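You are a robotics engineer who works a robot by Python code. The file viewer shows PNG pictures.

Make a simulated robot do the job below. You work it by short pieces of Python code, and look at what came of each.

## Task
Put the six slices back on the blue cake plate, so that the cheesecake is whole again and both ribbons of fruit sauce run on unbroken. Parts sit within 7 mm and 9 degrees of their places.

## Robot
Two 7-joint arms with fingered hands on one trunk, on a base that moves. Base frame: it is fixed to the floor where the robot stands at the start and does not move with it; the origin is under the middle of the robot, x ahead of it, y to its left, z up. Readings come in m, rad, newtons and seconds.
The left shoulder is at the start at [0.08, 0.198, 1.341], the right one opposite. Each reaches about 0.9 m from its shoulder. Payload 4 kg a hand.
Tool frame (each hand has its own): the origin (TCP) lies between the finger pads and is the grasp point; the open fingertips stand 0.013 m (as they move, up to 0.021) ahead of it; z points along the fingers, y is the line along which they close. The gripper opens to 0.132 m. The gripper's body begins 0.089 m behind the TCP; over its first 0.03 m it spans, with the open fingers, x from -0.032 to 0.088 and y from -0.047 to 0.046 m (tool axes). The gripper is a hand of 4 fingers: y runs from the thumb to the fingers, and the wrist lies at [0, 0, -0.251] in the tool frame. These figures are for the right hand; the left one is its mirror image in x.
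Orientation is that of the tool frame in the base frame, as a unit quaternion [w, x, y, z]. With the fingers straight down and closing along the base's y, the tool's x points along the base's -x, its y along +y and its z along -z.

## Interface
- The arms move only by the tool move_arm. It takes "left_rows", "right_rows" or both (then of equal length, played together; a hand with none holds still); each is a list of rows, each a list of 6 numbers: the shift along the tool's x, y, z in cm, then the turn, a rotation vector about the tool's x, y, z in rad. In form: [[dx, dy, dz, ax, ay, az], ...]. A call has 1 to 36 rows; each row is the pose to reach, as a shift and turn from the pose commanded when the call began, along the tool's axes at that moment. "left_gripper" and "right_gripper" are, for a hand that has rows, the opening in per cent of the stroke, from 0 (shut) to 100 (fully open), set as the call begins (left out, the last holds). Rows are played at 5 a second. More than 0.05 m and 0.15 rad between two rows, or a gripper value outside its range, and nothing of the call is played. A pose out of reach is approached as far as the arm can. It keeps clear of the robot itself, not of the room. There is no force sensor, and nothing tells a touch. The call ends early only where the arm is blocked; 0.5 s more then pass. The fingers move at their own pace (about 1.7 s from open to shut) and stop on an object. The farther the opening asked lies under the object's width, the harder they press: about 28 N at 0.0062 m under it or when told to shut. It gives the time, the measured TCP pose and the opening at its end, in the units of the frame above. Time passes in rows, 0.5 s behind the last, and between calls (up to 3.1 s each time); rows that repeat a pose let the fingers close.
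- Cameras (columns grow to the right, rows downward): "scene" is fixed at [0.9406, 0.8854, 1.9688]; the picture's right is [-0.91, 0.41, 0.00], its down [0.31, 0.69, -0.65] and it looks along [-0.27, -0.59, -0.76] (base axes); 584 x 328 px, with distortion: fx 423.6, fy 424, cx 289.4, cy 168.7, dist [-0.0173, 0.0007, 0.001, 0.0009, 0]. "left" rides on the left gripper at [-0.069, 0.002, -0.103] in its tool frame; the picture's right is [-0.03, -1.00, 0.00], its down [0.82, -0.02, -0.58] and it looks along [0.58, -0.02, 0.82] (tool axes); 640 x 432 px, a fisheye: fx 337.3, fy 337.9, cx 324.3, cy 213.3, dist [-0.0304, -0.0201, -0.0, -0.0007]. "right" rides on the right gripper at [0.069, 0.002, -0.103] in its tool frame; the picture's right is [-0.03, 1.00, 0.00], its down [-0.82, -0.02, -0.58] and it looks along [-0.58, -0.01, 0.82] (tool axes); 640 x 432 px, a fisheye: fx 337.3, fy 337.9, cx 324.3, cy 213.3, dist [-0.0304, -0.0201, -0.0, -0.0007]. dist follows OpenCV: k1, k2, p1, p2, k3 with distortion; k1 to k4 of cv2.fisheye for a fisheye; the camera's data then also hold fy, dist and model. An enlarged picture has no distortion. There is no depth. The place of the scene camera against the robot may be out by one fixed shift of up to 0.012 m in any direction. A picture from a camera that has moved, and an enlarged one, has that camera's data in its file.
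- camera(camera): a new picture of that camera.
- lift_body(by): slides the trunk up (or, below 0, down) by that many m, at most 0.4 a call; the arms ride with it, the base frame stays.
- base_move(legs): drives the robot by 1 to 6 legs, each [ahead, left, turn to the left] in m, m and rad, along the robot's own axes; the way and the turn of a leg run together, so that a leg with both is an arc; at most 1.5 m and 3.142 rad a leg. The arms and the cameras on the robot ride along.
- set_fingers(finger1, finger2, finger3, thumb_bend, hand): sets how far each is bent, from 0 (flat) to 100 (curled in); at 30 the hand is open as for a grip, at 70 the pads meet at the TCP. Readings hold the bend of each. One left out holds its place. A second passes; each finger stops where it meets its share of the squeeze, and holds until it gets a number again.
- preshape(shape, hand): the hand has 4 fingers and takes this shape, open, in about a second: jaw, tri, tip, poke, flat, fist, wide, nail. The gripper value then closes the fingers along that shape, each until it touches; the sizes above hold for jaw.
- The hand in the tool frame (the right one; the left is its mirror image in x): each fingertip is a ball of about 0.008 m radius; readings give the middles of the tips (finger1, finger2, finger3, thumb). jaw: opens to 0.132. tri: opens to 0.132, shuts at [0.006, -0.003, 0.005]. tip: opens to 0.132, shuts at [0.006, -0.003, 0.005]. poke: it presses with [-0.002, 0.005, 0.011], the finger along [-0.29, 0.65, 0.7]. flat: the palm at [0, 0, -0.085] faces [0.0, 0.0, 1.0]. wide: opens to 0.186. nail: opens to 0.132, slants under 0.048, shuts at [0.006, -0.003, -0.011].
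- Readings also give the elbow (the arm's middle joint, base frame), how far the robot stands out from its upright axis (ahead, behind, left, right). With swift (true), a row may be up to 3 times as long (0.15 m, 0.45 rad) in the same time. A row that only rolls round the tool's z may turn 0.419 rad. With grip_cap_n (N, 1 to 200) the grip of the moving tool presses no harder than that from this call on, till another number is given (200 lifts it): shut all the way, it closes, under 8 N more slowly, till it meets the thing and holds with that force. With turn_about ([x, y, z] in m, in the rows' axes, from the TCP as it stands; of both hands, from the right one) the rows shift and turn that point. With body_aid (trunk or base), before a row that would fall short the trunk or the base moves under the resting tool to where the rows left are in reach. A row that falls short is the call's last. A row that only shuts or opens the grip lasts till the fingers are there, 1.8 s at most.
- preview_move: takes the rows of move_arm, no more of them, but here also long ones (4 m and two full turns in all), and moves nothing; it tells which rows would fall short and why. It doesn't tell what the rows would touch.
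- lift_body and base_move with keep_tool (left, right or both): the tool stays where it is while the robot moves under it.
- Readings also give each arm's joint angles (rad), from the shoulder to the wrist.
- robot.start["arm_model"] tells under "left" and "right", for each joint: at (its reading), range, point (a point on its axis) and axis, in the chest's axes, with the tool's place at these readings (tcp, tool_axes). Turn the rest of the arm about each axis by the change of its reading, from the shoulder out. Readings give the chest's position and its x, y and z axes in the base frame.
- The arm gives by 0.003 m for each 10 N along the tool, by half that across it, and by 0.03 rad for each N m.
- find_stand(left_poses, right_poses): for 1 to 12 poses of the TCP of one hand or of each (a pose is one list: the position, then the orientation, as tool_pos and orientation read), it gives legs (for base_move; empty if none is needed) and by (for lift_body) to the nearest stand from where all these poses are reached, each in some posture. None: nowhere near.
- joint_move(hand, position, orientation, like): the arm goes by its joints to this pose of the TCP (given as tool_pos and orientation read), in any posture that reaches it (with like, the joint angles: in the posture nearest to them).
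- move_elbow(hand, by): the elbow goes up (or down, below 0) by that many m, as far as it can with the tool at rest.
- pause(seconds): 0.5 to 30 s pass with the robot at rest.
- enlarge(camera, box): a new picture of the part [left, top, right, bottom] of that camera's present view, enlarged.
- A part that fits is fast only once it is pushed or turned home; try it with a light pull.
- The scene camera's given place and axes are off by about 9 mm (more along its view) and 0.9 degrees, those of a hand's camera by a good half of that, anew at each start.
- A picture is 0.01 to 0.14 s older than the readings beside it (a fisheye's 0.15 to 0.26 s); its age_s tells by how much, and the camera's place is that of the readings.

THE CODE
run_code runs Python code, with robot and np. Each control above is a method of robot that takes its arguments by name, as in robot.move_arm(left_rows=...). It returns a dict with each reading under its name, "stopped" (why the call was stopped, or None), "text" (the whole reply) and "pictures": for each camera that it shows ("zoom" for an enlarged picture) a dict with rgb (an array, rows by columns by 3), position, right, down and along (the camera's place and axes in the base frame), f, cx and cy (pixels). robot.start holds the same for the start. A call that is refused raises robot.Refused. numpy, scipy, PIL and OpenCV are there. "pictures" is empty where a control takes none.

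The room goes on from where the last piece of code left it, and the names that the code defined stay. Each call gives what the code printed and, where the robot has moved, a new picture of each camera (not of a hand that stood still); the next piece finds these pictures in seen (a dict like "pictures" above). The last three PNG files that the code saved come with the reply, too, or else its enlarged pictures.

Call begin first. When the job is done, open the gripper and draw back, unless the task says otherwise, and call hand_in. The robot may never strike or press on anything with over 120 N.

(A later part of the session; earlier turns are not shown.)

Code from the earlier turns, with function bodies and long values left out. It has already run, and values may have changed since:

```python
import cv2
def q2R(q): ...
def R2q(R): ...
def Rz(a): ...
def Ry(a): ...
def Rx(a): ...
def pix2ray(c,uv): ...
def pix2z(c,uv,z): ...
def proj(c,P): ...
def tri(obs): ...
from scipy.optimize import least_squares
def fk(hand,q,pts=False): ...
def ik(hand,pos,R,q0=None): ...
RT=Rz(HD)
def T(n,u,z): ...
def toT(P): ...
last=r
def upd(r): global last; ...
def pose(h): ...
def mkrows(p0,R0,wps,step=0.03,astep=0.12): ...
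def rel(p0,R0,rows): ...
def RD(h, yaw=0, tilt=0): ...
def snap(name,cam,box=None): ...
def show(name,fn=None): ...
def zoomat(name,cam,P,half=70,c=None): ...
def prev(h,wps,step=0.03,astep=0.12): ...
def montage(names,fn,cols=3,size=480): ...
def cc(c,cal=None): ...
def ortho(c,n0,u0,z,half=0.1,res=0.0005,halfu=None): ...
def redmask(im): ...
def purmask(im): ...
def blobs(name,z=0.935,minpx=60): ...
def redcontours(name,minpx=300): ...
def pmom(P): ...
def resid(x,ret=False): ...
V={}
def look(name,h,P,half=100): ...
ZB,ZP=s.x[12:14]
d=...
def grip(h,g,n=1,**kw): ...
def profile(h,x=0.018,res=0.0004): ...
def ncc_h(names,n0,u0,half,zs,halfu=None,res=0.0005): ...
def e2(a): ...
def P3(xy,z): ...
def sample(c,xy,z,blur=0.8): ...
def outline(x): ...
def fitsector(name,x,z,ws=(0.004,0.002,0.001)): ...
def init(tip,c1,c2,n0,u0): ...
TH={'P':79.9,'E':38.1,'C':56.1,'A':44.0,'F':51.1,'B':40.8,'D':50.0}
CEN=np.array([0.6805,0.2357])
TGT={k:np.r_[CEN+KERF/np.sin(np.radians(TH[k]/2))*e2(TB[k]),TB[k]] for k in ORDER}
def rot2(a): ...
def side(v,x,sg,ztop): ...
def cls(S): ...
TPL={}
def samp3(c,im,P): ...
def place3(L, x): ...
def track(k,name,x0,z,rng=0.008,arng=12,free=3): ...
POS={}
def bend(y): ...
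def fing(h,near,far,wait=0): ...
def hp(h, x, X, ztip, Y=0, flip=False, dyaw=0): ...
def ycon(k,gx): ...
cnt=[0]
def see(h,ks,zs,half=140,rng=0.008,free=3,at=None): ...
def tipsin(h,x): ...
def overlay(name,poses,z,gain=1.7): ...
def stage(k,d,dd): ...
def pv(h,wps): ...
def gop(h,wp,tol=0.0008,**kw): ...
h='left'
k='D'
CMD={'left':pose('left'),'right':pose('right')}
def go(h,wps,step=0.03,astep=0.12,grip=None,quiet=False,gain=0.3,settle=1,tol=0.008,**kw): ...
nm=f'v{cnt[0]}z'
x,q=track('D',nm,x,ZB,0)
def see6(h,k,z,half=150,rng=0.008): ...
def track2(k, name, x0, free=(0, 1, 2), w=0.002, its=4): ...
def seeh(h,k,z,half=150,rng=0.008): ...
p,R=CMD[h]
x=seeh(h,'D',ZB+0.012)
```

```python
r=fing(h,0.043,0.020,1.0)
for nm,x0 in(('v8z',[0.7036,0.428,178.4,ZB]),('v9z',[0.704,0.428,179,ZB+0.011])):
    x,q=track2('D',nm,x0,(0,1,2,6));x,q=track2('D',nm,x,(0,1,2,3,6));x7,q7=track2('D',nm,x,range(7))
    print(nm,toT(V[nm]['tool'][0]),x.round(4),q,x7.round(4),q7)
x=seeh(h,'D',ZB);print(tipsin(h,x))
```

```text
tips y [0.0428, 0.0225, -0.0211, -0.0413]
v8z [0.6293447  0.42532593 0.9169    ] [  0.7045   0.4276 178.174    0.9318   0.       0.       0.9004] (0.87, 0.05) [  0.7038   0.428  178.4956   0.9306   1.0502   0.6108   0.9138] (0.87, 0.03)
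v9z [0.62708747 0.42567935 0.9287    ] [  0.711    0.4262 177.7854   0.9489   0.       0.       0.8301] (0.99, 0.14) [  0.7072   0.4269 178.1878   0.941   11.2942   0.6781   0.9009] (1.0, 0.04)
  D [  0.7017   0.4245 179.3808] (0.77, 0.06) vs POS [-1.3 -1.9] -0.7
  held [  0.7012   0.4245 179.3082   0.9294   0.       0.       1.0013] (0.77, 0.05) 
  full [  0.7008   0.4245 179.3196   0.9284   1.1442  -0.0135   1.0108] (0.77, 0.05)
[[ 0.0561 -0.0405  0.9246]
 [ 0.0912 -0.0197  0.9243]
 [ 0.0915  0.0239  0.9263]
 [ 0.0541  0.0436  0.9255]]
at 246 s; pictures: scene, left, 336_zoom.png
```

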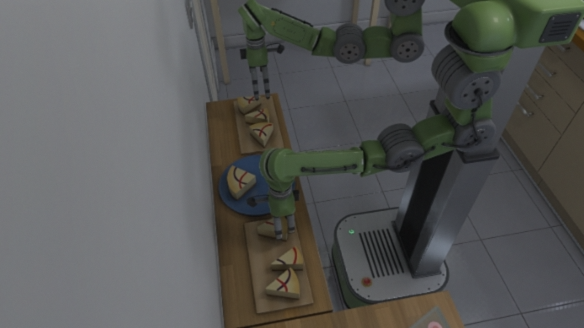

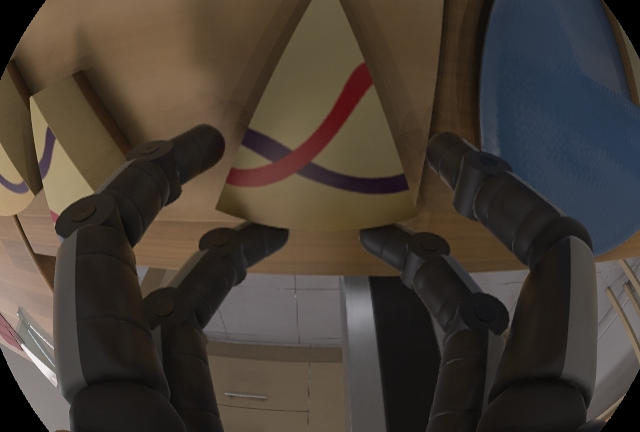

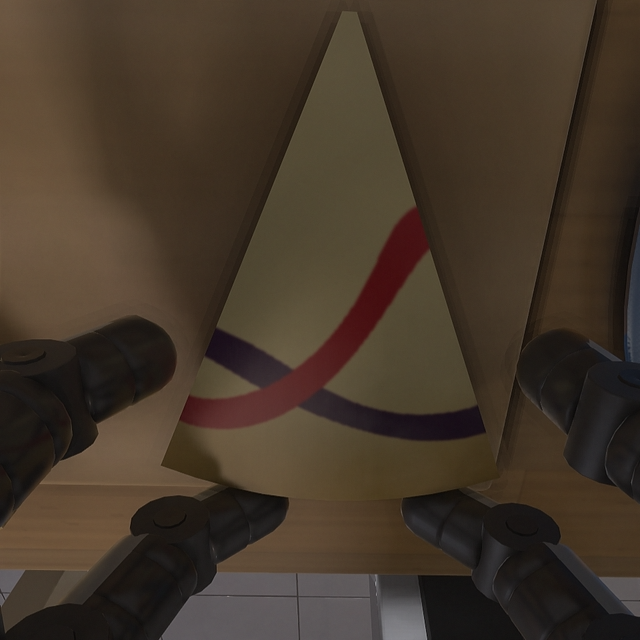

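```python
POS['D']=np.array([0.7017,0.4245,179.4])
go(h,[hp(h,POS[k],0.079,0.925,flip=True)],grip_cap_n=8,step=0.004)
r=fing(h,0.042,0.027,1.0)
go(h,[hp(h,POS[k],0.079,0.915,flip=True),hp(h,POS[k],0.070,0.915,flip=True)],step=0.004)
o=see(h,'D',ZB,150);print(tipsin(h,o['D']));POS['D']=o['D'][:3].copy()
r=fing(h,0.026,0.027,1.5)
r=upd(robot.set_fingers(finger2=bend(0.012),finger3=bend(0.012),hand=h));r=upd(robot.pause(seconds=1.5))
x=seeh(h,'D',ZB);print(tipsin(h,x),last['left_fingertips'])
POS['D']=x[:3].copy()
p,R=CMD[h]
go(h,[(p+[0,0,0.012],R)],step=0.004)
x=seeh(h,'D',ZB+0.012);print(tipsin(h,x),last['left_fingertips'])
```

```text
left at [0.6233 0.426  0.93  ] err mm [0.6 0.7 0. ] deg [ 0.08 -0.24  0.2 ] j7 -2.337
tips y [0.0428, 0.0284, -0.0274, -0.0424]
left at [0.6313 0.4252 0.9197] err mm [-0.4 -0.  -0.3] deg [ 0.1  -0.13  0.2 ] j7 -2.316
  D [  0.7028   0.4239 178.9947] (0.74, 0.05) vs POS [ 1.1 -0.6] -0.4
[[ 0.0542 -0.0431  0.9136]
 [ 0.0895 -0.0277  0.9143]
 [ 0.0894  0.0275  0.9144]
 [ 0.0526  0.0421  0.9142]]
tips y [0.0361, 0.0271, -0.0274, -0.0231]
  D [  0.7029   0.4258 178.3704] (0.74, 0.47) vs POS [0.1 2. ] -0.6
  held [  0.7034   0.4254 178.539    0.9313   0.       0.       0.8987] (0.72, 0.05) 
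  full [  0.7031   0.4257 178.7732   0.9309  -0.1172   0.5816   0.9021] (0.73, 0.04)
[[ 0.0545 -0.0315  0.9133]
 [ 0.0893 -0.0214  0.9129]
 [ 0.0892  0.02    0.9138]
 [ 0.0533  0.0272  0.9138]] [[-0.0178, 0.033, 0.0066], [0.0172, 0.0236, 0.0069], [0.0178, -0.0178, 0.0059], [-0.0179, -0.0257, 0.006]]
left at [0.6313 0.4259 0.932 ] err mm [-0.3  0.7  0.1] deg [ 0.05 -0.2   0.14] j7 -2.339
  D [  0.7047   0.4267 178.4974] (0.7, 0.56) vs POS [1.3 1.3] -0.0
  held [  0.7049   0.4259 178.4226   0.9427   0.       0.       0.8675] (0.72, 0.09) 
  full [  0.704    0.4264 178.9374   0.9411   0.5106   1.3444   0.8813] (0.71, 0.05)
[[ 0.0563 -0.0314  0.9256]
 [ 0.0911 -0.0213  0.9252]
 [ 0.0909  0.0201  0.9261]
 [ 0.055   0.0273  0.9261]] [[-0.0178, 0.033, 0.0066], [0.0172, 0.0236, 0.0069], [0.0178, -0.0178, 0.0059], [-0.0179, -0.0257, 0.006]]
at 259 s; pictures: scene, left, 344_zoom.png, 351_zoom.png, 355_zoom.png
```

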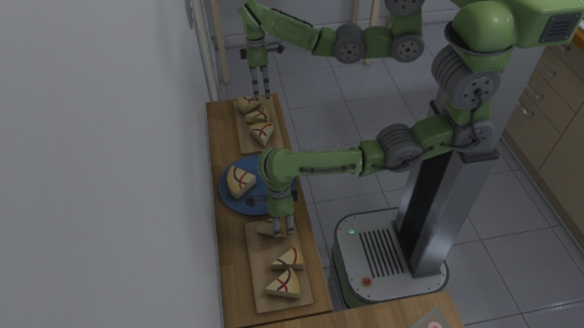

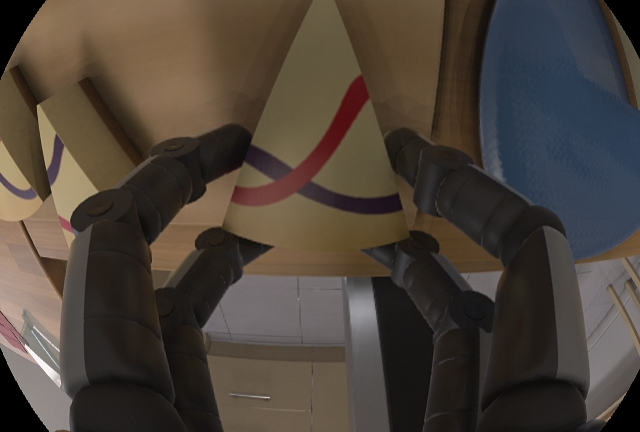

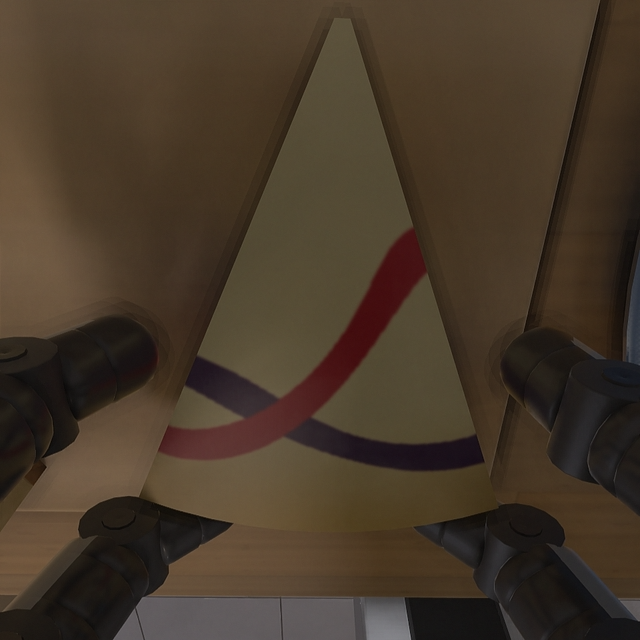

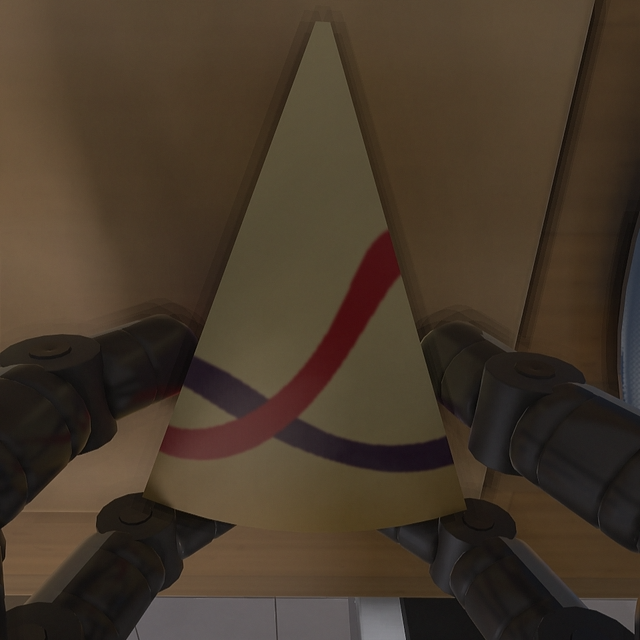

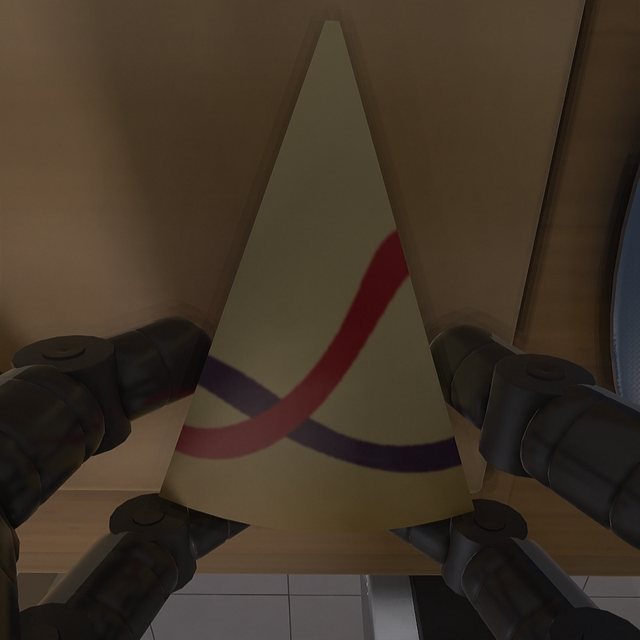

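```python
def hold(h,x):
    p,R=pose(h); p=toT(p); Rl=RT.T@R
    return dict(p=Rz(-x[2])@(p-np.r_[x[:2],x[3]]),R=Rz(-x[2])@Rl)
def hw(H,x,ztop):
    return RT@(np.r_[x[:2],ztop]+Rz(x[2])@H['p']),RT@Rz(x[2])@H['R']
def secdist(k,x,Q):
    L=(np.atleast_2d(Q)-x[:2])@rot2(x[2]);L[:,1]=np.abs(L[:,1]);hh=TH[k]/2
    e=e2(hh);n=e2(hh+90);s=np.clip(L@e,0,0.0875);dseg=np.linalg.norm(L-s[:,None]*e,axis=1)
    r=np.hypot(*L.T);ins=(L@n<0)
    return np.where(ins,np.where(r>0.0875,r-0.0875,-np.minimum(dseg,0.0875-r)),dseg)
def clear(k,x,others,fi=((0.054,0.040),(0.09,0.028))):
    B=np.vstack([outline([*x[:3],TH[k],0.0875])[0],x[:2]])
    out={}
    for o_ in others:
        f=[]
        for X,Y in fi:
            for sg in(1,-1):
                f.append(min(secdist(o_,POS[o_],x[:2]+rot2(x[2])@[X,sg*Y])[0]-0.008,secdist(o_,POS[o_],x[:2]+rot2(x[2])@[X,sg*(Y+0.011)])[0]-0.011))
        out[o_]=(round(secdist(o_,POS[o_],B).min()*1000,1),round(min(f)*1000,1))
    return out
POS['P']=np.array([0.682,0.2357,0.55])
H=hold(h,np.array([0.704,0.4263,178.8,0.9415]))
SD=stage('D',0.045,-20)
path=[np.array(a) for a in([0.70,0.42,180],[0.66,0.33,195],[0.655,0.24,240],[0.67,0.19,285])]+[SD]
for a,b in zip(path[:-1],path[1:]):
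    for t in(0.5,1): print((a+(b-a)*t).round(3),clear('D',a+(b-a)*t,'PEC'))
go(h,[hw(H,path[0],0.952)]+[hw(H,a,0.952) for a in path[1:]]+[hw(H,SD,0.938)],step=0.02,astep=0.1)
POS['D']=SD.copy()
x=seeh(h,'D',0.938);print(tipsin(h,x))
```

```text
[  0.68    0.375 187.5  ] {'P': (np.float64(107.2), np.float64(82.9)), 'E': (np.float64(105.0), np.float64(76.7)), 'C': (np.float64(244.6), np.float64(218.7))}
[  0.66   0.33 195.  ] {'P': (np.float64(86.0), np.float64(57.4)), 'E': (np.float64(162.3), np.float64(128.7)), 'C': (np.float64(193.7), np.float64(168.7))}
[  0.658   0.285 217.5  ] {'P': (np.float64(44.5), np.float64(32.5)), 'E': (np.float64(226.2), np.float64(202.0)), 'C': (np.float64(124.2), np.float64(103.8))}
[  0.655   0.24  240.   ] {'P': (np.float64(27.3), np.float64(47.8)), 'E': (np.float64(269.6), np.float64(275.6)), 'C': (np.float64(65.9), np.float64(44.3))}
[  0.663   0.215 262.5  ] {'P': (np.float64(28.4), np.float64(36.3)), 'E': (np.float64(295.6), np.float64(325.5)), 'C': (np.float64(42.3), np.float64(35.9))}
[  0.67   0.19 285.  ] {'P': (np.float64(42.9), np.float64(22.4)), 'E': (np.float64(321.6), np.float64(365.6)), 'C': (np.float64(27.3), np.float64(8.1))}
[  0.678   0.189 290.3  ] {'P': (np.float64(38.4), np.float64(13.3)), 'E': (np.float64(323.9), np.float64(364.7)), 'C': (np.float64(39.8), np.float64(22.4))}
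[  0.686   0.189 295.6  ] {'P': (np.float64(33.8), np.float64(7.9)), 'E': (np.float64(326.4), np.float64(363.6)), 'C': (np.float64(53.1), np.float64(29.2))}
left at [0.7194 0.1218 0.9288] err mm [ 0.4 -2.3  0.2] deg [ 0.06 -0.08  0.08] j7 0.349
  D [  0.6825   0.1866 296.5061] (0.88, 0.57) vs POS [-3.4 -2.2] 0.9
  held [  0.6837   0.188  295.2185   0.939    0.       0.       0.8601] (1.0, 0.08) 
  full [  0.6835   0.187  295.8063   0.9376   0.7716   1.2002   0.874 ] (1.0, 0.04)
[[ 0.0578 -0.0294  0.9222]
 [ 0.0925 -0.0192  0.9217]
 [ 0.0922  0.0222  0.9227]
 [ 0.0569  0.0279  0.9227]]
at 266 s; pictures: scene, left, 361_zoom.png
```

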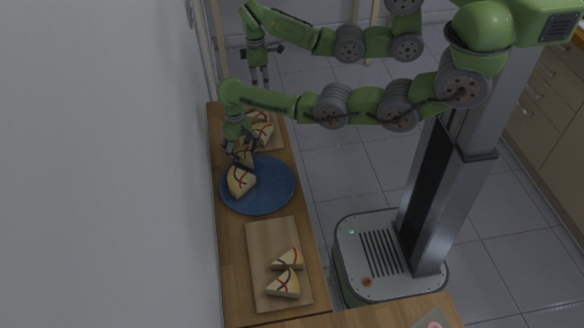

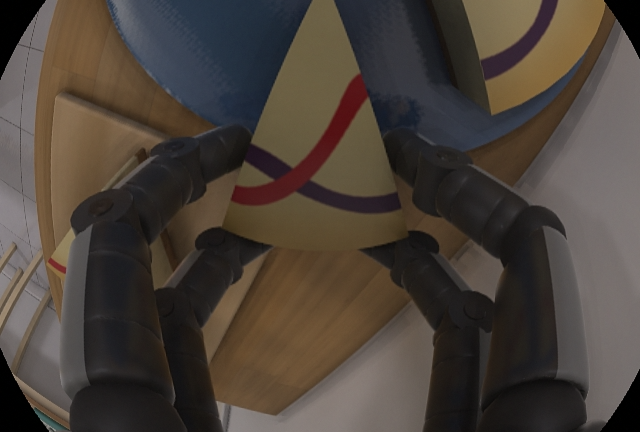

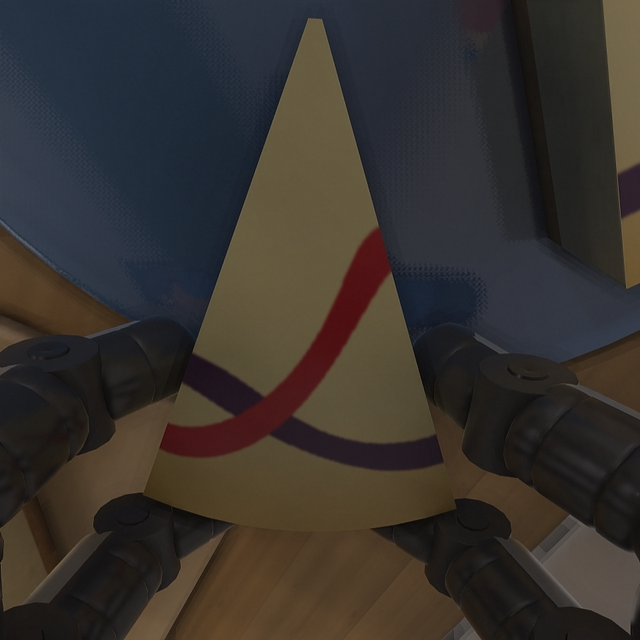

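```python
H=hold(h,np.array([0.6835,0.1875,295.6,0.938]))
SD=stage('D',0.042,-20);print(clear('D',SD,'PC'))
go(h,[hw(H,SD,0.936),hw(H,SD,0.9283)],step=0.003)
POS['D']=SD.copy()
x=seeh(h,'D',ZP)
r=fing(h,0.040,0.030,1.2)
p,R=CMD[h];back=T(*e2(SD[2]),0)*0.003
go(h,[(p+back,R),(p+back+[0,0,0.03],R)],step=0.005)
go(h,[(T(0.68,0.17,1.0),R)],step=0.02)
x=seeh(h,'D',ZP,180);POS['D']=x[:3].copy()
print(track('P',f'v{cnt[0]}z',POS['P'],ZP))
```

```text
{'P': (np.float64(31.7), np.float64(5.0)), 'C': (np.float64(54.2), np.float64(31.3))}
left at [0.7215 0.1259 0.9221] err mm [ 0.2 -0.3  3.1] deg [-0.09  0.07  0.  ] j7 0.36
  D [  0.6851   0.1886 296.7358] (0.85, 0.47) vs POS [-0.5 -3.2] 1.1
  held [  0.6857   0.1923 295.3503   0.9329   0.       0.       0.8428] (1.0, 0.06) 
  full [  0.6861   0.1908 295.6375   0.9302   2.775    0.5244   0.8683] (1.0, 0.04)
tips y [0.0415, 0.0314, -0.0311, -0.0411]
left at [0.7221 0.123  0.9492] err mm [-0.5 -0.4 -0.7] deg [0.01 0.14 0.  ] j7 0.309
left at [0.6802 0.1719 1.0008] err mm [0.2 1.9 0.8] deg [ 0.03 -0.02 -0.  ] j7 0.04
  D [  0.6871   0.1891 295.7081] (1.0, 0.26) vs POS [ 1.5 -2.6] 0.1
  held [  0.6842   0.1939 295.7926   0.9367   0.       0.       0.9729] (1.0, 0.04) 
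  full [  0.6856   0.1923 295.6007   0.9334   1.8469  -0.3262   0.9925] (1.0, 0.04)
(array([0.68302088, 0.23500777, 0.40317456, 0.92830039, 0.        , 0.        ]), (0.88, 0.04))
at 275 s; pictures: scene, left, 366_zoom.png, 373_zoom.png
```

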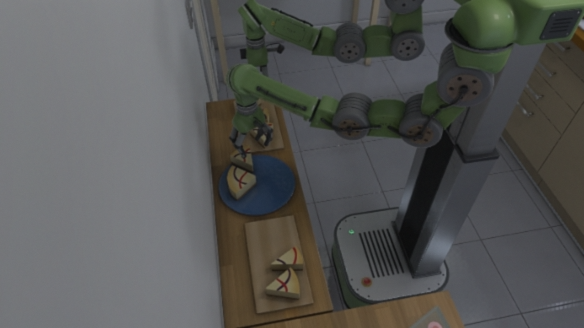

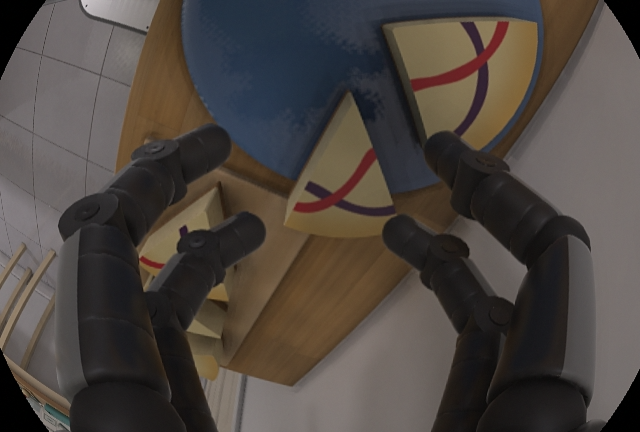

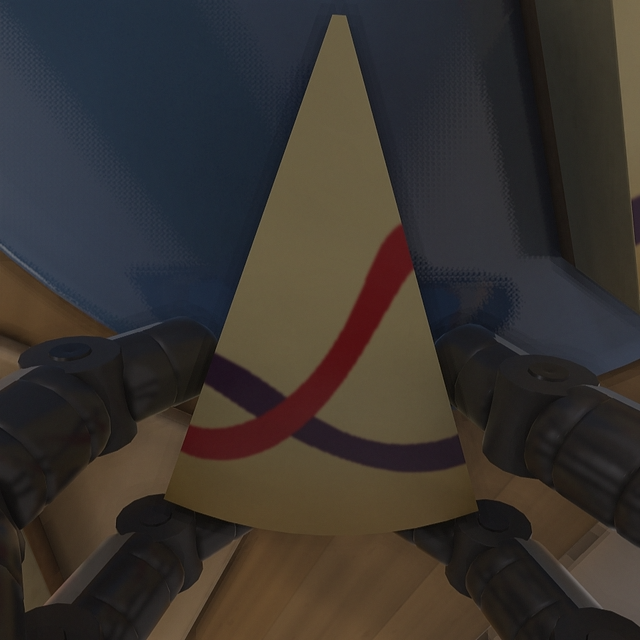

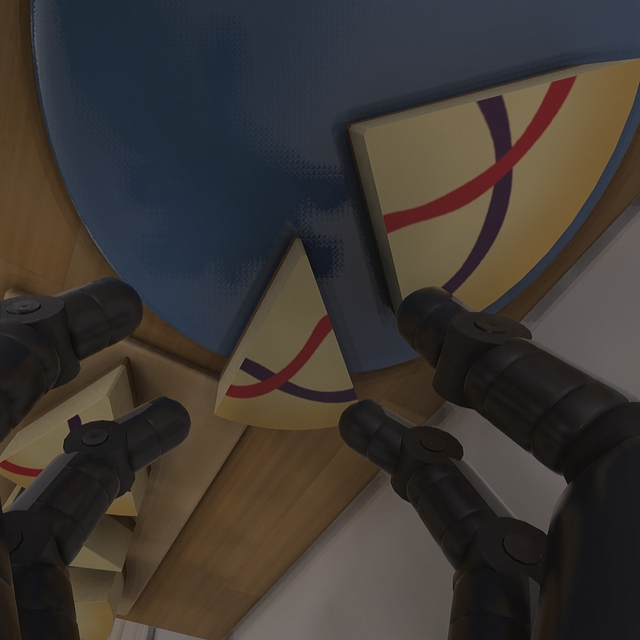

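```python
POS['D']=np.array([0.6856,0.1923,295.6])
go('left',[(T(0.64,0.35,1.01),RD('left',-30)),(T(0.62,0.53,1.01),RD('left',0))])
RBALL=0.0938
def pushpose(h,x,phi,yb,gap,ztip,flip=False):
    xx=np.array([x[0],x[1],x[2]+phi]); return hp(h,xx,np.sqrt(RBALL**2-yb**2)+0.018+gap,ztip,flip=flip)
h='right';k='D'
grip(h,100,grip_cap_n=8)
fing(h,0.036,0.022,1.5)
go(h,[(T(0.68,0.03,1.02),RD(h,60)),pushpose(h,POS[k],-5,0.023,0.006,0.99),pushpose(h,POS[k],-5,0.023,0.006,0.95)],step=0.025)
x=seeh(h,'D',ZP+0.002,170);print(tipsin(h,x));print(track('P',f'v{cnt[0]}z',POS['P'],ZP))
```

```text
left at [0.6213 0.5289 1.0092] err mm [ 1.3 -1.1 -0.8] deg [-0.21  0.14 -0.29] j7 0.183
tips y [0.0513, 0.0375, -0.0377, -0.0459]
right at [0.7269 0.0849 0.9551] err mm [0.8 0.2 0.1] deg [-0.17  0.15  0.02] j7 -0.922
  D [  0.6861   0.1925 295.6686] (0.9, 0.21) vs POS [0.5 0.2] 0.1
  held [  0.6844   0.1963 295.8231   0.9258   0.       0.       1.0373] (0.91, 0.04) 
  full [  0.6867   0.1901 295.6308   0.9326   2.8636   0.191    0.9878] (0.91, 0.04)
[[ 0.134  -0.0475  0.9508]
 [ 0.0993 -0.0316  0.9493]
 [ 0.1034  0.0142  0.9488]
 [ 0.1399  0.024   0.9489]]
(array([0.68181738, 0.23532565, 0.57580886, 0.92830039, 0.        , 0.        ]), (1.0, 0.06))
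at 288 s; pictures: scene, right, left, 382_zoom.png
```

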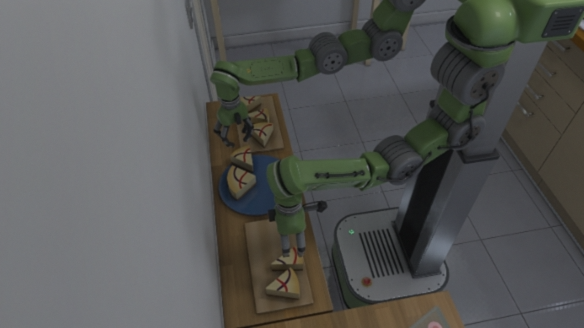

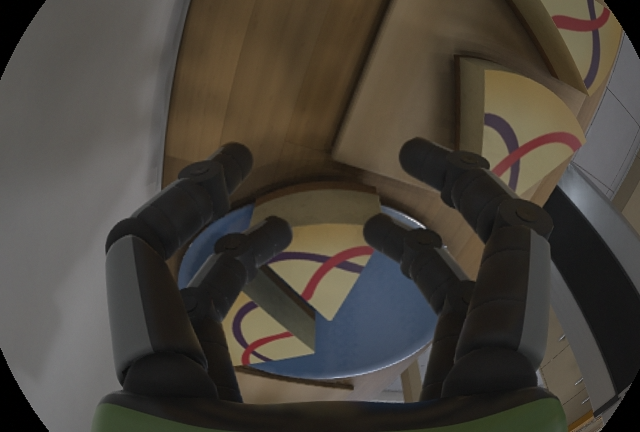

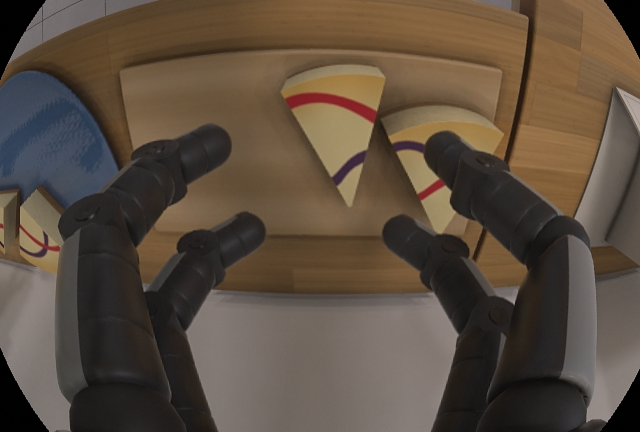

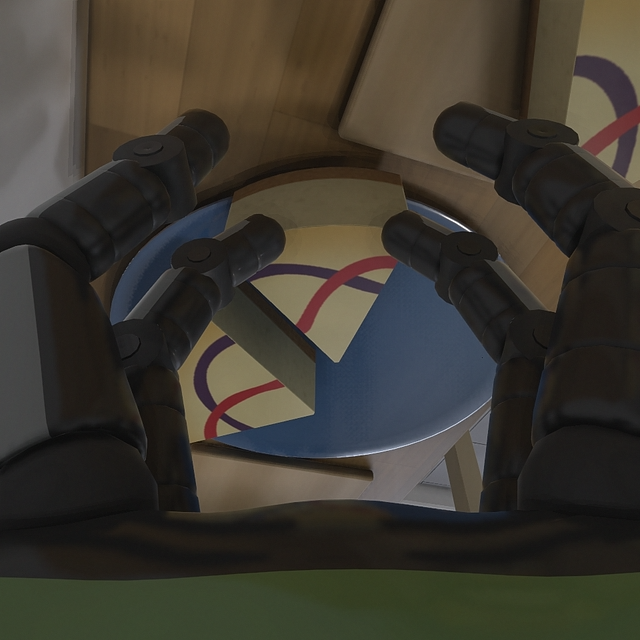

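```python
def meas(h,ks,half=150,rng=0.008,at=None,z=None):
    cnt[0]+=1;nm=f'v{cnt[0]}';z=z or ZP
    m=POS[ks[0]][:2]+0.03*e2(POS[ks[0]][2]) if at is None else at
    look(nm,h,T(m[0],m[1],z),half);out={}
    for k in ks:
        x,q=track(k,nm+'z',POS[k],z,rng);x6,q6=track2(k,nm+'z',x[:4],range(6));out[k]=(x,x6)
        t=TGT[k]
        print(' ',k,x[:3].round(4),q,'| 6dof',x6[:6].round(4),q6,'| vs TGT',((x[:2]-t[:2])*1000).round(1),round((x[2]-t[2]+180)%360-180,1))
    return out
POS['D']=np.array([0.6862,0.1915,295.6])
x0=POS['D'].copy();x1=x0+(TGT['D']-x0)*0.75
go(h,[pushpose(h,x0,-5,0.023,0.006,0.909)],step=0.01)
go(h,[pushpose(h,x0,-5,0.023,0.0,0.909),pushpose(h,x1,-5,0.023,0,0.909)],step=0.003)
POS['D']=x1
o=meas(h,'DP');print(tipsin(h,o['D'][0]))
```

```text
right at [0.7258 0.0847 0.9132] err mm [-0.9  0.8 -0.8] deg [-0.09  0.24  0.02] j7 -0.857
right at [0.7212 0.1219 0.9169] err mm [0.2 0.8 2.9] deg [-0.17  0.15  0.02] j7 -0.792
  D [  0.6821   0.2231 295.1193] (0.88, 0.05) | 6dof [  0.6823   0.2238 294.699    0.9278  -0.3696   0.4346] (0.88, 0.04) | vs TGT [  0.6 -10.5] -0.5
  P [0.683  0.2328 0.1823] (0.58, 0.13) | 6dof [0.6828 0.2359 0.6721 0.9267 0.0849 0.2331] (0.58, 0.03) | vs TGT [ 0.9 -2.9] -0.4
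[[ 0.1238 -0.0446  0.9123]
 [ 0.0889 -0.0278  0.9107]
 [ 0.0924  0.0167  0.9103]
 [ 0.1288  0.0269  0.9104]]
at 293 s; pictures: scene, right, 388_zoom.png
```

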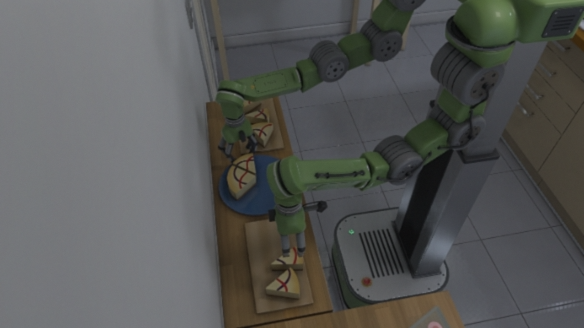

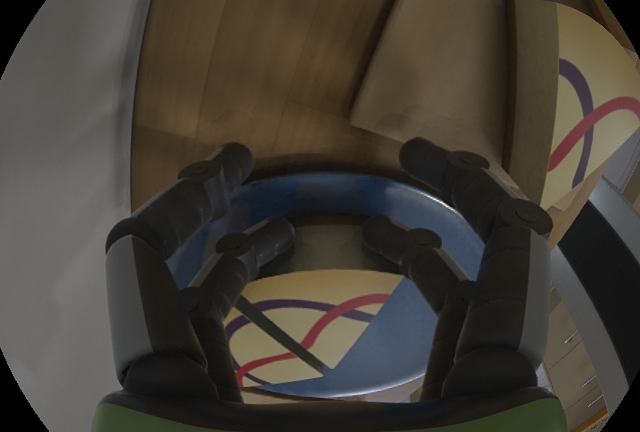

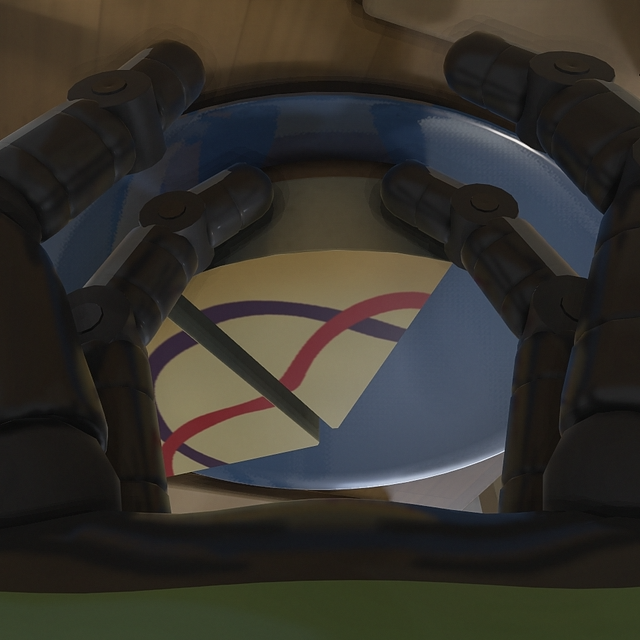

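```python
def shift(h,d,step=0.002,dyaw=0,about=None,**kw):
    p,R=CMD[h];d=np.r_[d,0][:3]
    if dyaw:
        a=T(about[0],about[1],p[2]);p=a+Rz(dyaw)@(p-a);R=Rz(dyaw)@R
    return go(h,[(p+RT@d,R)],step=step,**kw)
shift(h,[-0.0004,0.0095],gain=0)
POS['D']=TGT['D'].copy()
o=meas(h,'DP')
shift(h,0.006*e2(290),step=0.003);shift(h,[0,0,0.06],step=0.015)
go(h,[(T(0.68,0.20,0.99),RD(h,90))])
o=meas(h,'DP',at=[0.71,0.21])
```

```text
right at [0.7202 0.1313 0.9148] err mm [-0.5  0.4 -0.1] deg [-0.12  0.11  0.02] j7 -0.773
  D [  0.6812   0.2345 294.831 ] (0.87, 0.06) | 6dof [  0.6818   0.2341 294.4662   0.9288  -0.4489   0.48  ] (0.87, 0.04) | vs TGT [-0.3  1. ] -0.8
  P [0.6828 0.2361 0.5588] (0.74, 0.1) | 6dof [0.6827 0.2374 0.6704 0.9276 0.0898 0.3458] (0.75, 0.04) | vs TGT [0.7 0.3] 0.0
right at [0.7241 0.1257 0.9144] err mm [ 1.3  0.5 -0.5] deg [-0.04  0.19  0.02] j7 -0.784
right at [0.7216 0.1258 0.9754] err mm [-1.6  0.5  0.7] deg [-0.1  -0.11  0.01] j7 -0.883
right at [0.6771 0.2008 0.9892] err mm [-2.9  0.8 -0.8] deg [-0.27 -0.21 -0.24] j7 -0.436
  D [  0.6794   0.2357 294.6562] (1.0, 0.04) | 6dof [  0.6795   0.2359 294.6601   0.9275  -0.7316   0.0168] (1.0, 0.03) | vs TGT [-2.1  2.1] -0.9
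  P [0.6807 0.2365 0.2121] (0.43, 0.13) | 6dof [0.6815 0.2378 0.6605 0.9263 0.4521 0.1954] (0.43, 0.08) | vs TGT [-1.4  0.8] -0.3
at 299 s; pictures: scene, right, 393_zoom.png, 399_zoom.png
```

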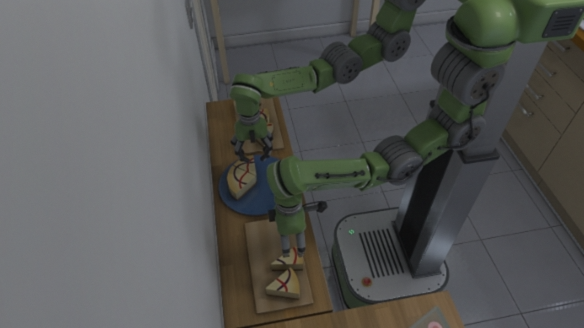

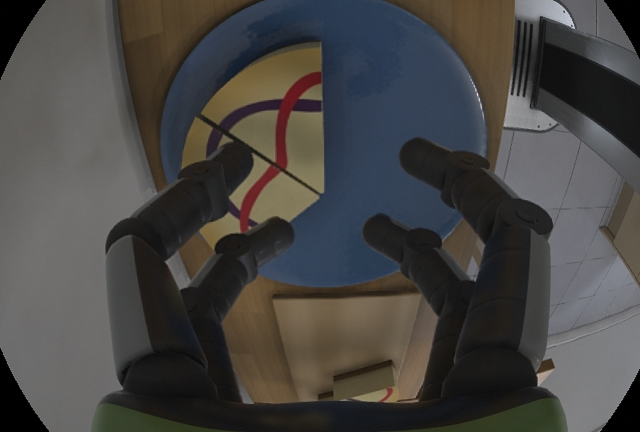

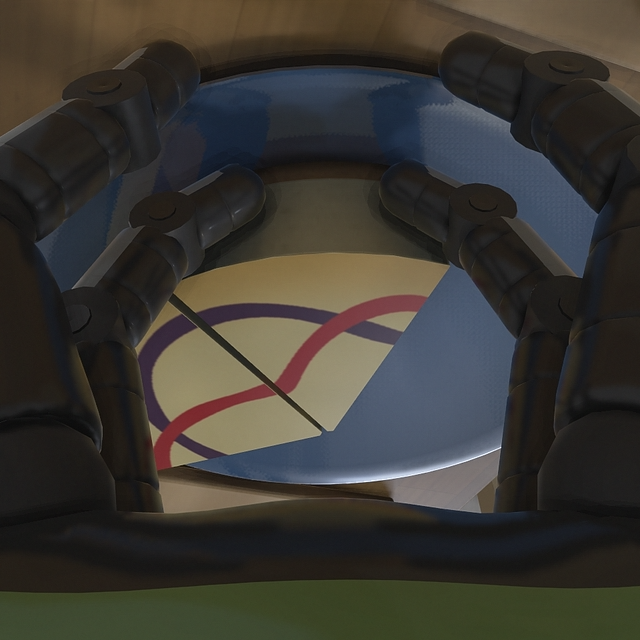

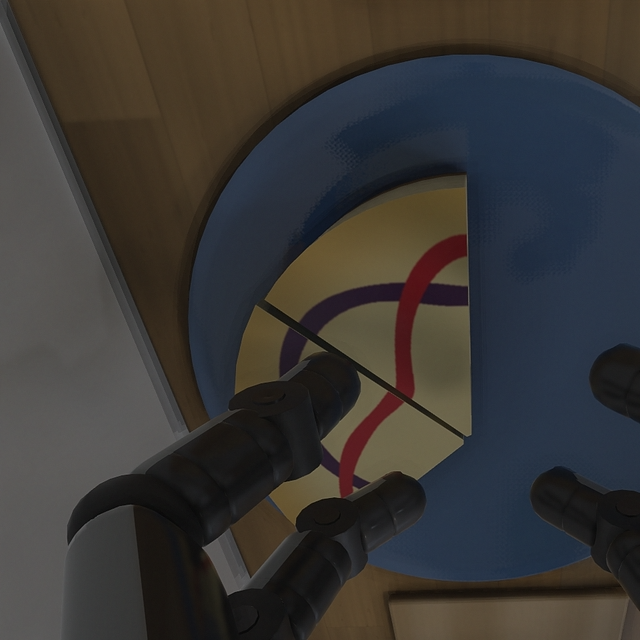

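```python
POS['D']=TGT['D']+[-0.0007,0.0012,-1.0]
go('right',[(T(0.63,-0.03,1.01),RD('right',0))])
fing('right',0.074,0.074,1);fing('left',0.074,0.074,1)
o=meas('right','BCA',200,z=ZB)
for k in 'BCA': POS[k]=o[k][0][:3].copy()
o=meas('left','EF',170,z=ZB)
for k in 'EF': POS[k]=o[k][0][:3].copy()
def gp(k,yb): 
    Xo=np.sqrt(RBALL**2-yb**2);return Xo-0.036,Xo
for k,oth in(('E','F'),('F','E'),('B','CA'),('C','B'),('A','B')):
    yb=0.0938*np.sin(np.radians(TH[k]/2-8));gx,Xo=gp(k,yb)
    print(k,round(yb,4),round(gx,4),'inner',clear(k,POS[k],oth,((gx+0.004,ycon(k,gx+0.004)+0.003),)),'outer',clear(k,POS[k],oth,((Xo+0.004,yb),)))
print(clear('E',POS['E'],'F',((0.073,ycon('E',0.073)+0.004),)))
```

```text
right at [ 0.6304 -0.0301  1.01  ] err mm [ 0.4 -0.1  0. ] deg [ 0.31 -0.27 -0.06] j7 0.428
tips y [0.0542, 0.0561, -0.0542, -0.0591]
tips y [0.0591, 0.0546, -0.0574, -0.0589]
  B [  0.6907  -0.0476 175.532 ] (1.0, 0.04) | 6dof [  0.6903  -0.0473 175.6794   0.9316   0.2419  -0.728 ] (1.0, 0.03) | vs TGT [  11.2 -280.6] -74.7
  C [  0.6381   0.0886 -90.3708] (0.87, 0.02) | 6dof [  0.6383   0.0887 -90.4172   0.9299  -0.1268   0.3078] (0.87, 0.02) | vs TGT [ -41.8 -149.1] 163.0
  A [ 0.6175 -0.1388 13.3257] (0.91, 0.08) | 6dof [ 0.619  -0.1403 13.4557  0.9276  0.2845 -0.0816] (0.91, 0.03) | vs TGT [ -60.5 -375.6] -143.4
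  E [   0.6805    0.5474 -170.6087] (1.0, 0.1) | 6dof [   0.6798    0.5474 -169.8157    0.9319   -0.3933   -0.1873] (1.0, 0.02) | vs TGT [ -1.5 309. ] 129.8
  F [   0.7034    0.6131 -173.5873] (1.0, 0.09) | 6dof [   0.7023    0.6121 -173.4057    0.9325    0.0558    0.0197] (1.0, 0.02) | vs TGT [ 25.  378.3] -17.8
E 0.018 0.0561 inner {'F': (np.float64(10.5), np.float64(-3.4))} outer {'F': (np.float64(10.5), np.float64(34.8))}
F 0.0283 0.0534 inner {'E': (np.float64(14.0), np.float64(-6.6))} outer {'E': (np.float64(14.0), np.float64(-6.0))}
B 0.0201 0.0556 inner {'C': (np.float64(16.5), np.float64(-11.4)), 'A': (np.float64(38.6), np.float64(24.9))} outer {'C': (np.float64(16.5), np.float64(7.2)), 'A': (np.float64(38.6), np.float64(58.4))}
C 0.0322 0.0521 inner {'B': (np.float64(15.5), np.float64(38.3))} outer {'B': (np.float64(15.5), np.float64(1.6))}
A 0.0227 0.055 inner {'B': (np.float64(40.4), np.float64(12.9))} outer {'B': (np.float64(40.4), np.float64(27.3))}
{'F': (np.float64(10.5), np.float64(8.5))}
at 309 s; pictures: scene, right, left, 408_zoom.png, 411_zoom.png
```

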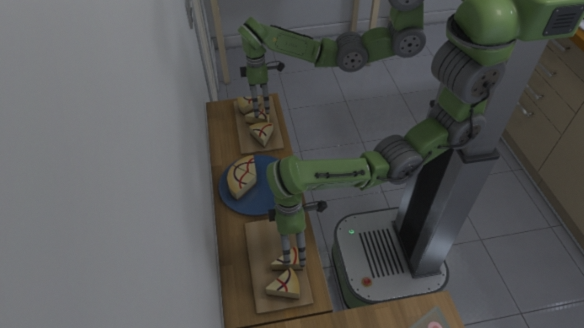

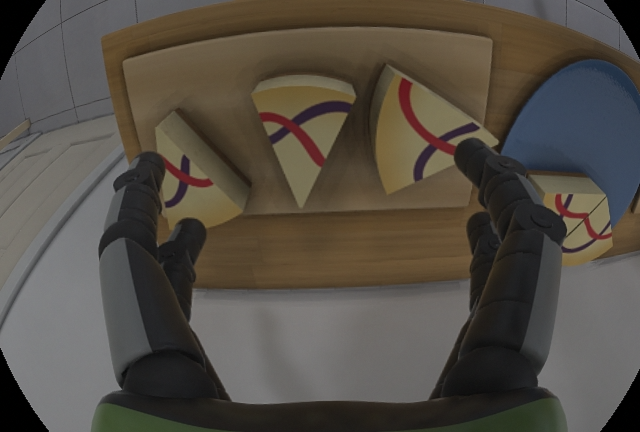

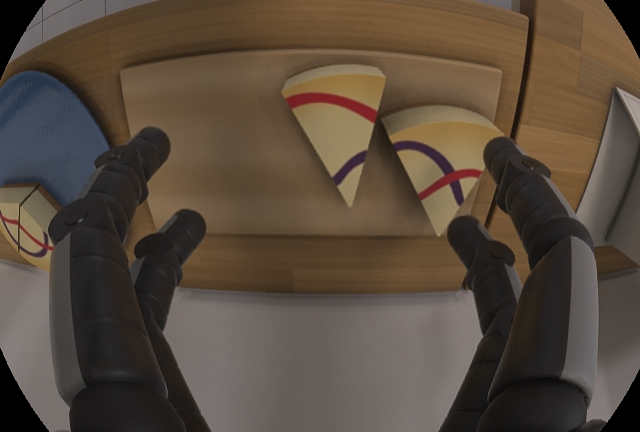

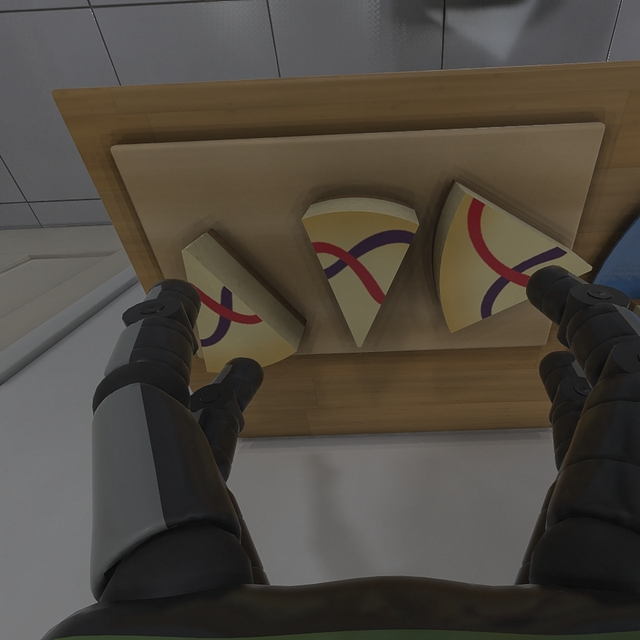

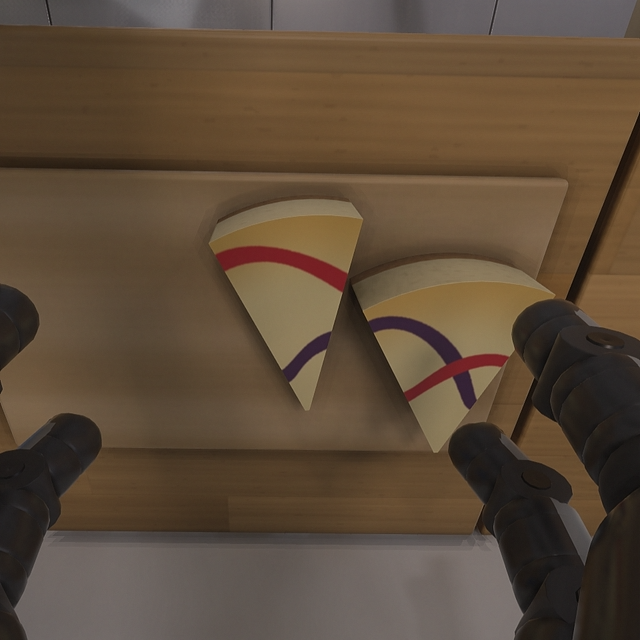

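```python
def fset(h,near,far):
    # free-air finger move at full pace; waits until the tips are there
    upd(robot.move_arm(**{h+'_rows':[[0]*6]},grip_cap_n=30))
    near=np.broadcast_to(near,2);far=np.broadcast_to(far,2);want=np.array([near[0],far[0],-far[1],-near[1]])
    r=upd(robot.set_fingers(finger1=bend(near[0]),thumb_bend=bend(near[1]),finger2=bend(far[0]),finger3=bend(far[1]),hand=h))
    for i in range(10):
        y=np.array(r[h+'_fingertips'])[:,1]
        if np.abs(y-want).max()<0.0022: break
        r=upd(robot.pause(seconds=0.5))
    upd(robot.move_arm(**{h+'_rows':[[0]*6]},grip_cap_n=8))
    print('tips y',np.array(last[h+'_fingertips'])[:,1],'waited',i)
h='left';k='E'
POS['E']=np.array([0.6802,0.5474,189.9])
fset(h,0.045,ycon('E',0.073)+0.0035)
go(h,[hp(h,POS[k],0.091,0.99),hp(h,POS[k],0.091,0.945)],step=0.015)
o=meas(h,'E',z=ZB);print(tipsin(h,o['E'][0]))
```

```text
tips y [ 0.0464  0.0378 -0.038  -0.0456] waited 1
left at [0.5895 0.5344 0.9493] err mm [-1.1  2.6 -0.7] deg [-0.11  0.12  0.16] j7 0.489
  E [  0.6782   0.5462 190.9772] (1.0, 0.09) | 6dof [  0.6792   0.546  190.1105   0.9291  -0.1501   0.4825] (1.0, 0.04) | vs TGT [ -3.9 307.9] 131.4
[[ 0.1079  0.0408  0.9453]
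 [ 0.0717  0.0328  0.9448]
 [ 0.0705 -0.043   0.9436]
 [ 0.1063 -0.0512  0.9447]]
at 314 s; pictures: scene, right, left, 420_zoom.png
```

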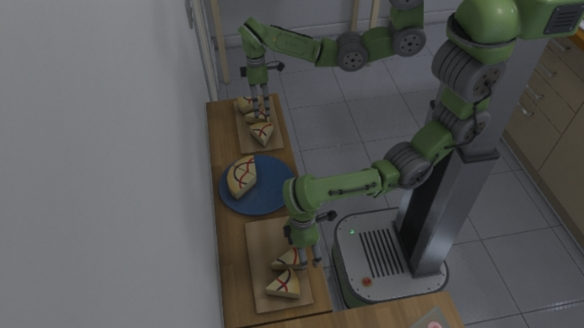

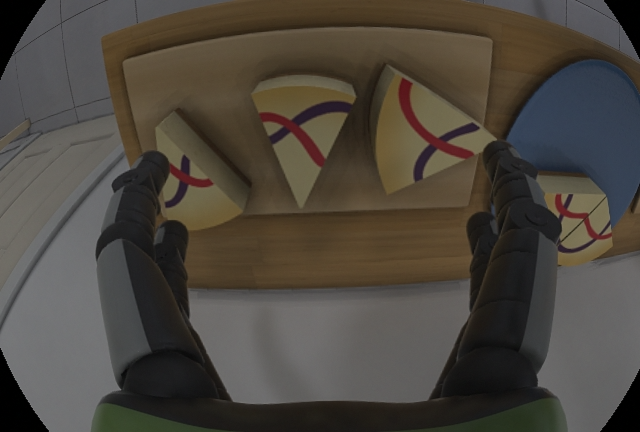

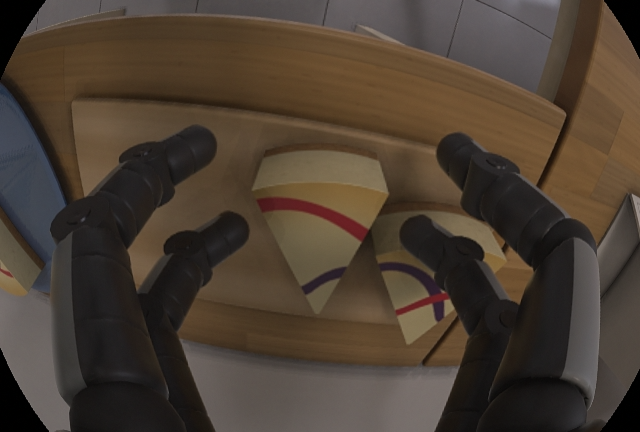

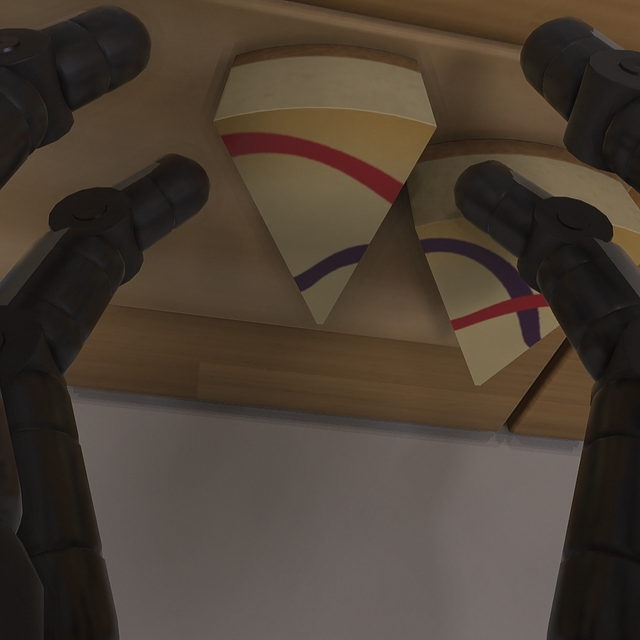

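```python
def meas(h,ks,half=150,rng=0.008,at=None,z=None,tgt=True):
    cnt[0]+=1;nm=f'v{cnt[0]}';z=z or ZP
    m=POS[ks[0]][:2]+0.035*e2(POS[ks[0]][2]) if at is None else at
    look(nm,h,T(m[0],m[1],z),half);out={}
    for k in ks:
        x,q=track(k,nm+'z',POS[k],z,rng);x6,q6=track2(k,nm+'z',x[:4],range(6));out[k]=x6
        t=TGT[k] if np.linalg.norm(x6[:2]-CEN)<0.08 else POS[k]
        print(' ',k,x[:3].round(4),q,'| 6dof',x6[:6].round(4),q6,'| vs','TGT' if t is TGT[k] else 'POS',((x6[:2]-t[:2])*1000).round(1),round((x6[2]-t[2]+180)%360-180,1))
    return out
def centre(h,wp,n=3,tol=0.001):
    for i in range(n):
        go(h,[wp],step=0.01,quiet=True,gain=0.0,settle=2)
        p,R=pose(h);e=p-wp[0]
        if np.linalg.norm(e)<tol: break
        CMD[h]=(CMD[h][0]+0.6*e,CMD[h][1])
    print('centred err mm',(toT(e)*1000).round(1))
POS['E']=o['E'][:3].copy()
centre(h,hp(h,POS[k],0.091,0.945));print(tipsin(h,POS[k]))
go(h,[hp(h,POS[k],0.091,0.912)],step=0.008,grip_cap_n=4)
r=upd(robot.set_fingers(finger2=bend(0.030),finger3=bend(0.030),hand=h));r=upd(robot.pause(seconds=1.2))
print(tipsin(h,POS[k]))
d=np.array([0.008,-0.028])
shift(h,d,step=0.004)
r=upd(robot.set_fingers(finger2=bend(0.038),finger3=bend(0.038),hand=h));r=upd(robot.pause(seconds=1.0))
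POS['E'][:2]+=d
shift(h,[0,0,0.035],step=0.01)
o=meas(h,'EF',170,z=ZB);POS['E']=o['E'][:3].copy()
print(clear(k,POS[k],'F',((0.06,0.033),(0.096,0.019))))
```

```text
Traceback (most recent call last):
  File "code48", line 18, in <module>
    POS['E']=o['E'][:3].copy()
             ^^^^^^^^^^^^^^^
AttributeError: 'tuple' object has no attribute 'copy'
at 314 s; pictures: none, as the robot has not moved
```

```python
POS['E']=o['E'][1][:3].copy()
centre(h,hp(h,POS[k],0.091,0.945));print(tipsin(h,POS[k]))
go(h,[hp(h,POS[k],0.091,0.912)],step=0.008,grip_cap_n=4)
r=upd(robot.set_fingers(finger2=bend(0.030),finger3=bend(0.030),hand=h));r=upd(robot.pause(seconds=1.2))
print(tipsin(h,POS[k]))
d=np.array([0.008,-0.028])
shift(h,d,step=0.004)
r=upd(robot.set_fingers(finger2=bend(0.038),finger3=bend(0.038),hand=h));r=upd(robot.pause(seconds=1.0))
POS['E'][:2]+=d
shift(h,[0,0,0.035],step=0.01)
o=meas(h,'EF',170,z=ZB);POS['E']=o['E'][:3].copy()
print(clear(k,POS[k],'F',((0.06,0.033),(0.096,0.019))))
```

```text
centred err mm [-0.1 -0.4 -0.9]
[[ 0.109   0.0467  0.9447]
 [ 0.0729  0.0382  0.9442]
 [ 0.0729 -0.0376  0.943 ]
 [ 0.1088 -0.0452  0.9441]]
left at [0.5896 0.5304 0.9171] err mm [-0.1  0.4  0.1] deg [-0.11  0.12 -0.05] j7 0.579
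[[ 0.109   0.0459  0.913 ]
 [ 0.0729  0.0317  0.9118]
 [ 0.0728 -0.0318  0.9113]
 [ 0.1088 -0.0461  0.9124]]
left at [0.5972 0.5017 0.9165] err mm [-0.4 -0.5 -0.5] deg [-0.08 -0.03 -0.04] j7 0.654
left at [0.5973 0.5009 0.9524] err mm [-0.2 -1.   0.5] deg [-0.17 -0.02 -0.03] j7 0.552
  E [  0.6865   0.5205 193.1469] (1.0, 0.1) | 6dof [  0.6889   0.5204 192.2458   0.9274  -1.4075   0.833 ] (1.0, 0.04) | vs POS [1.7 2.4] 2.1
  F [   0.7018    0.6106 -173.0246] (0.08, 0.05) | 6dof [   0.7002    0.6067 -177.2837    0.9319    0.5497    2.8239] (0.08, 0.03) | vs POS [-3.3 -6.4] -3.7
{'F': (np.float64(39.0), np.float64(7.1))}
at 325 s; pictures: scene, left, 434_zoom.png
```

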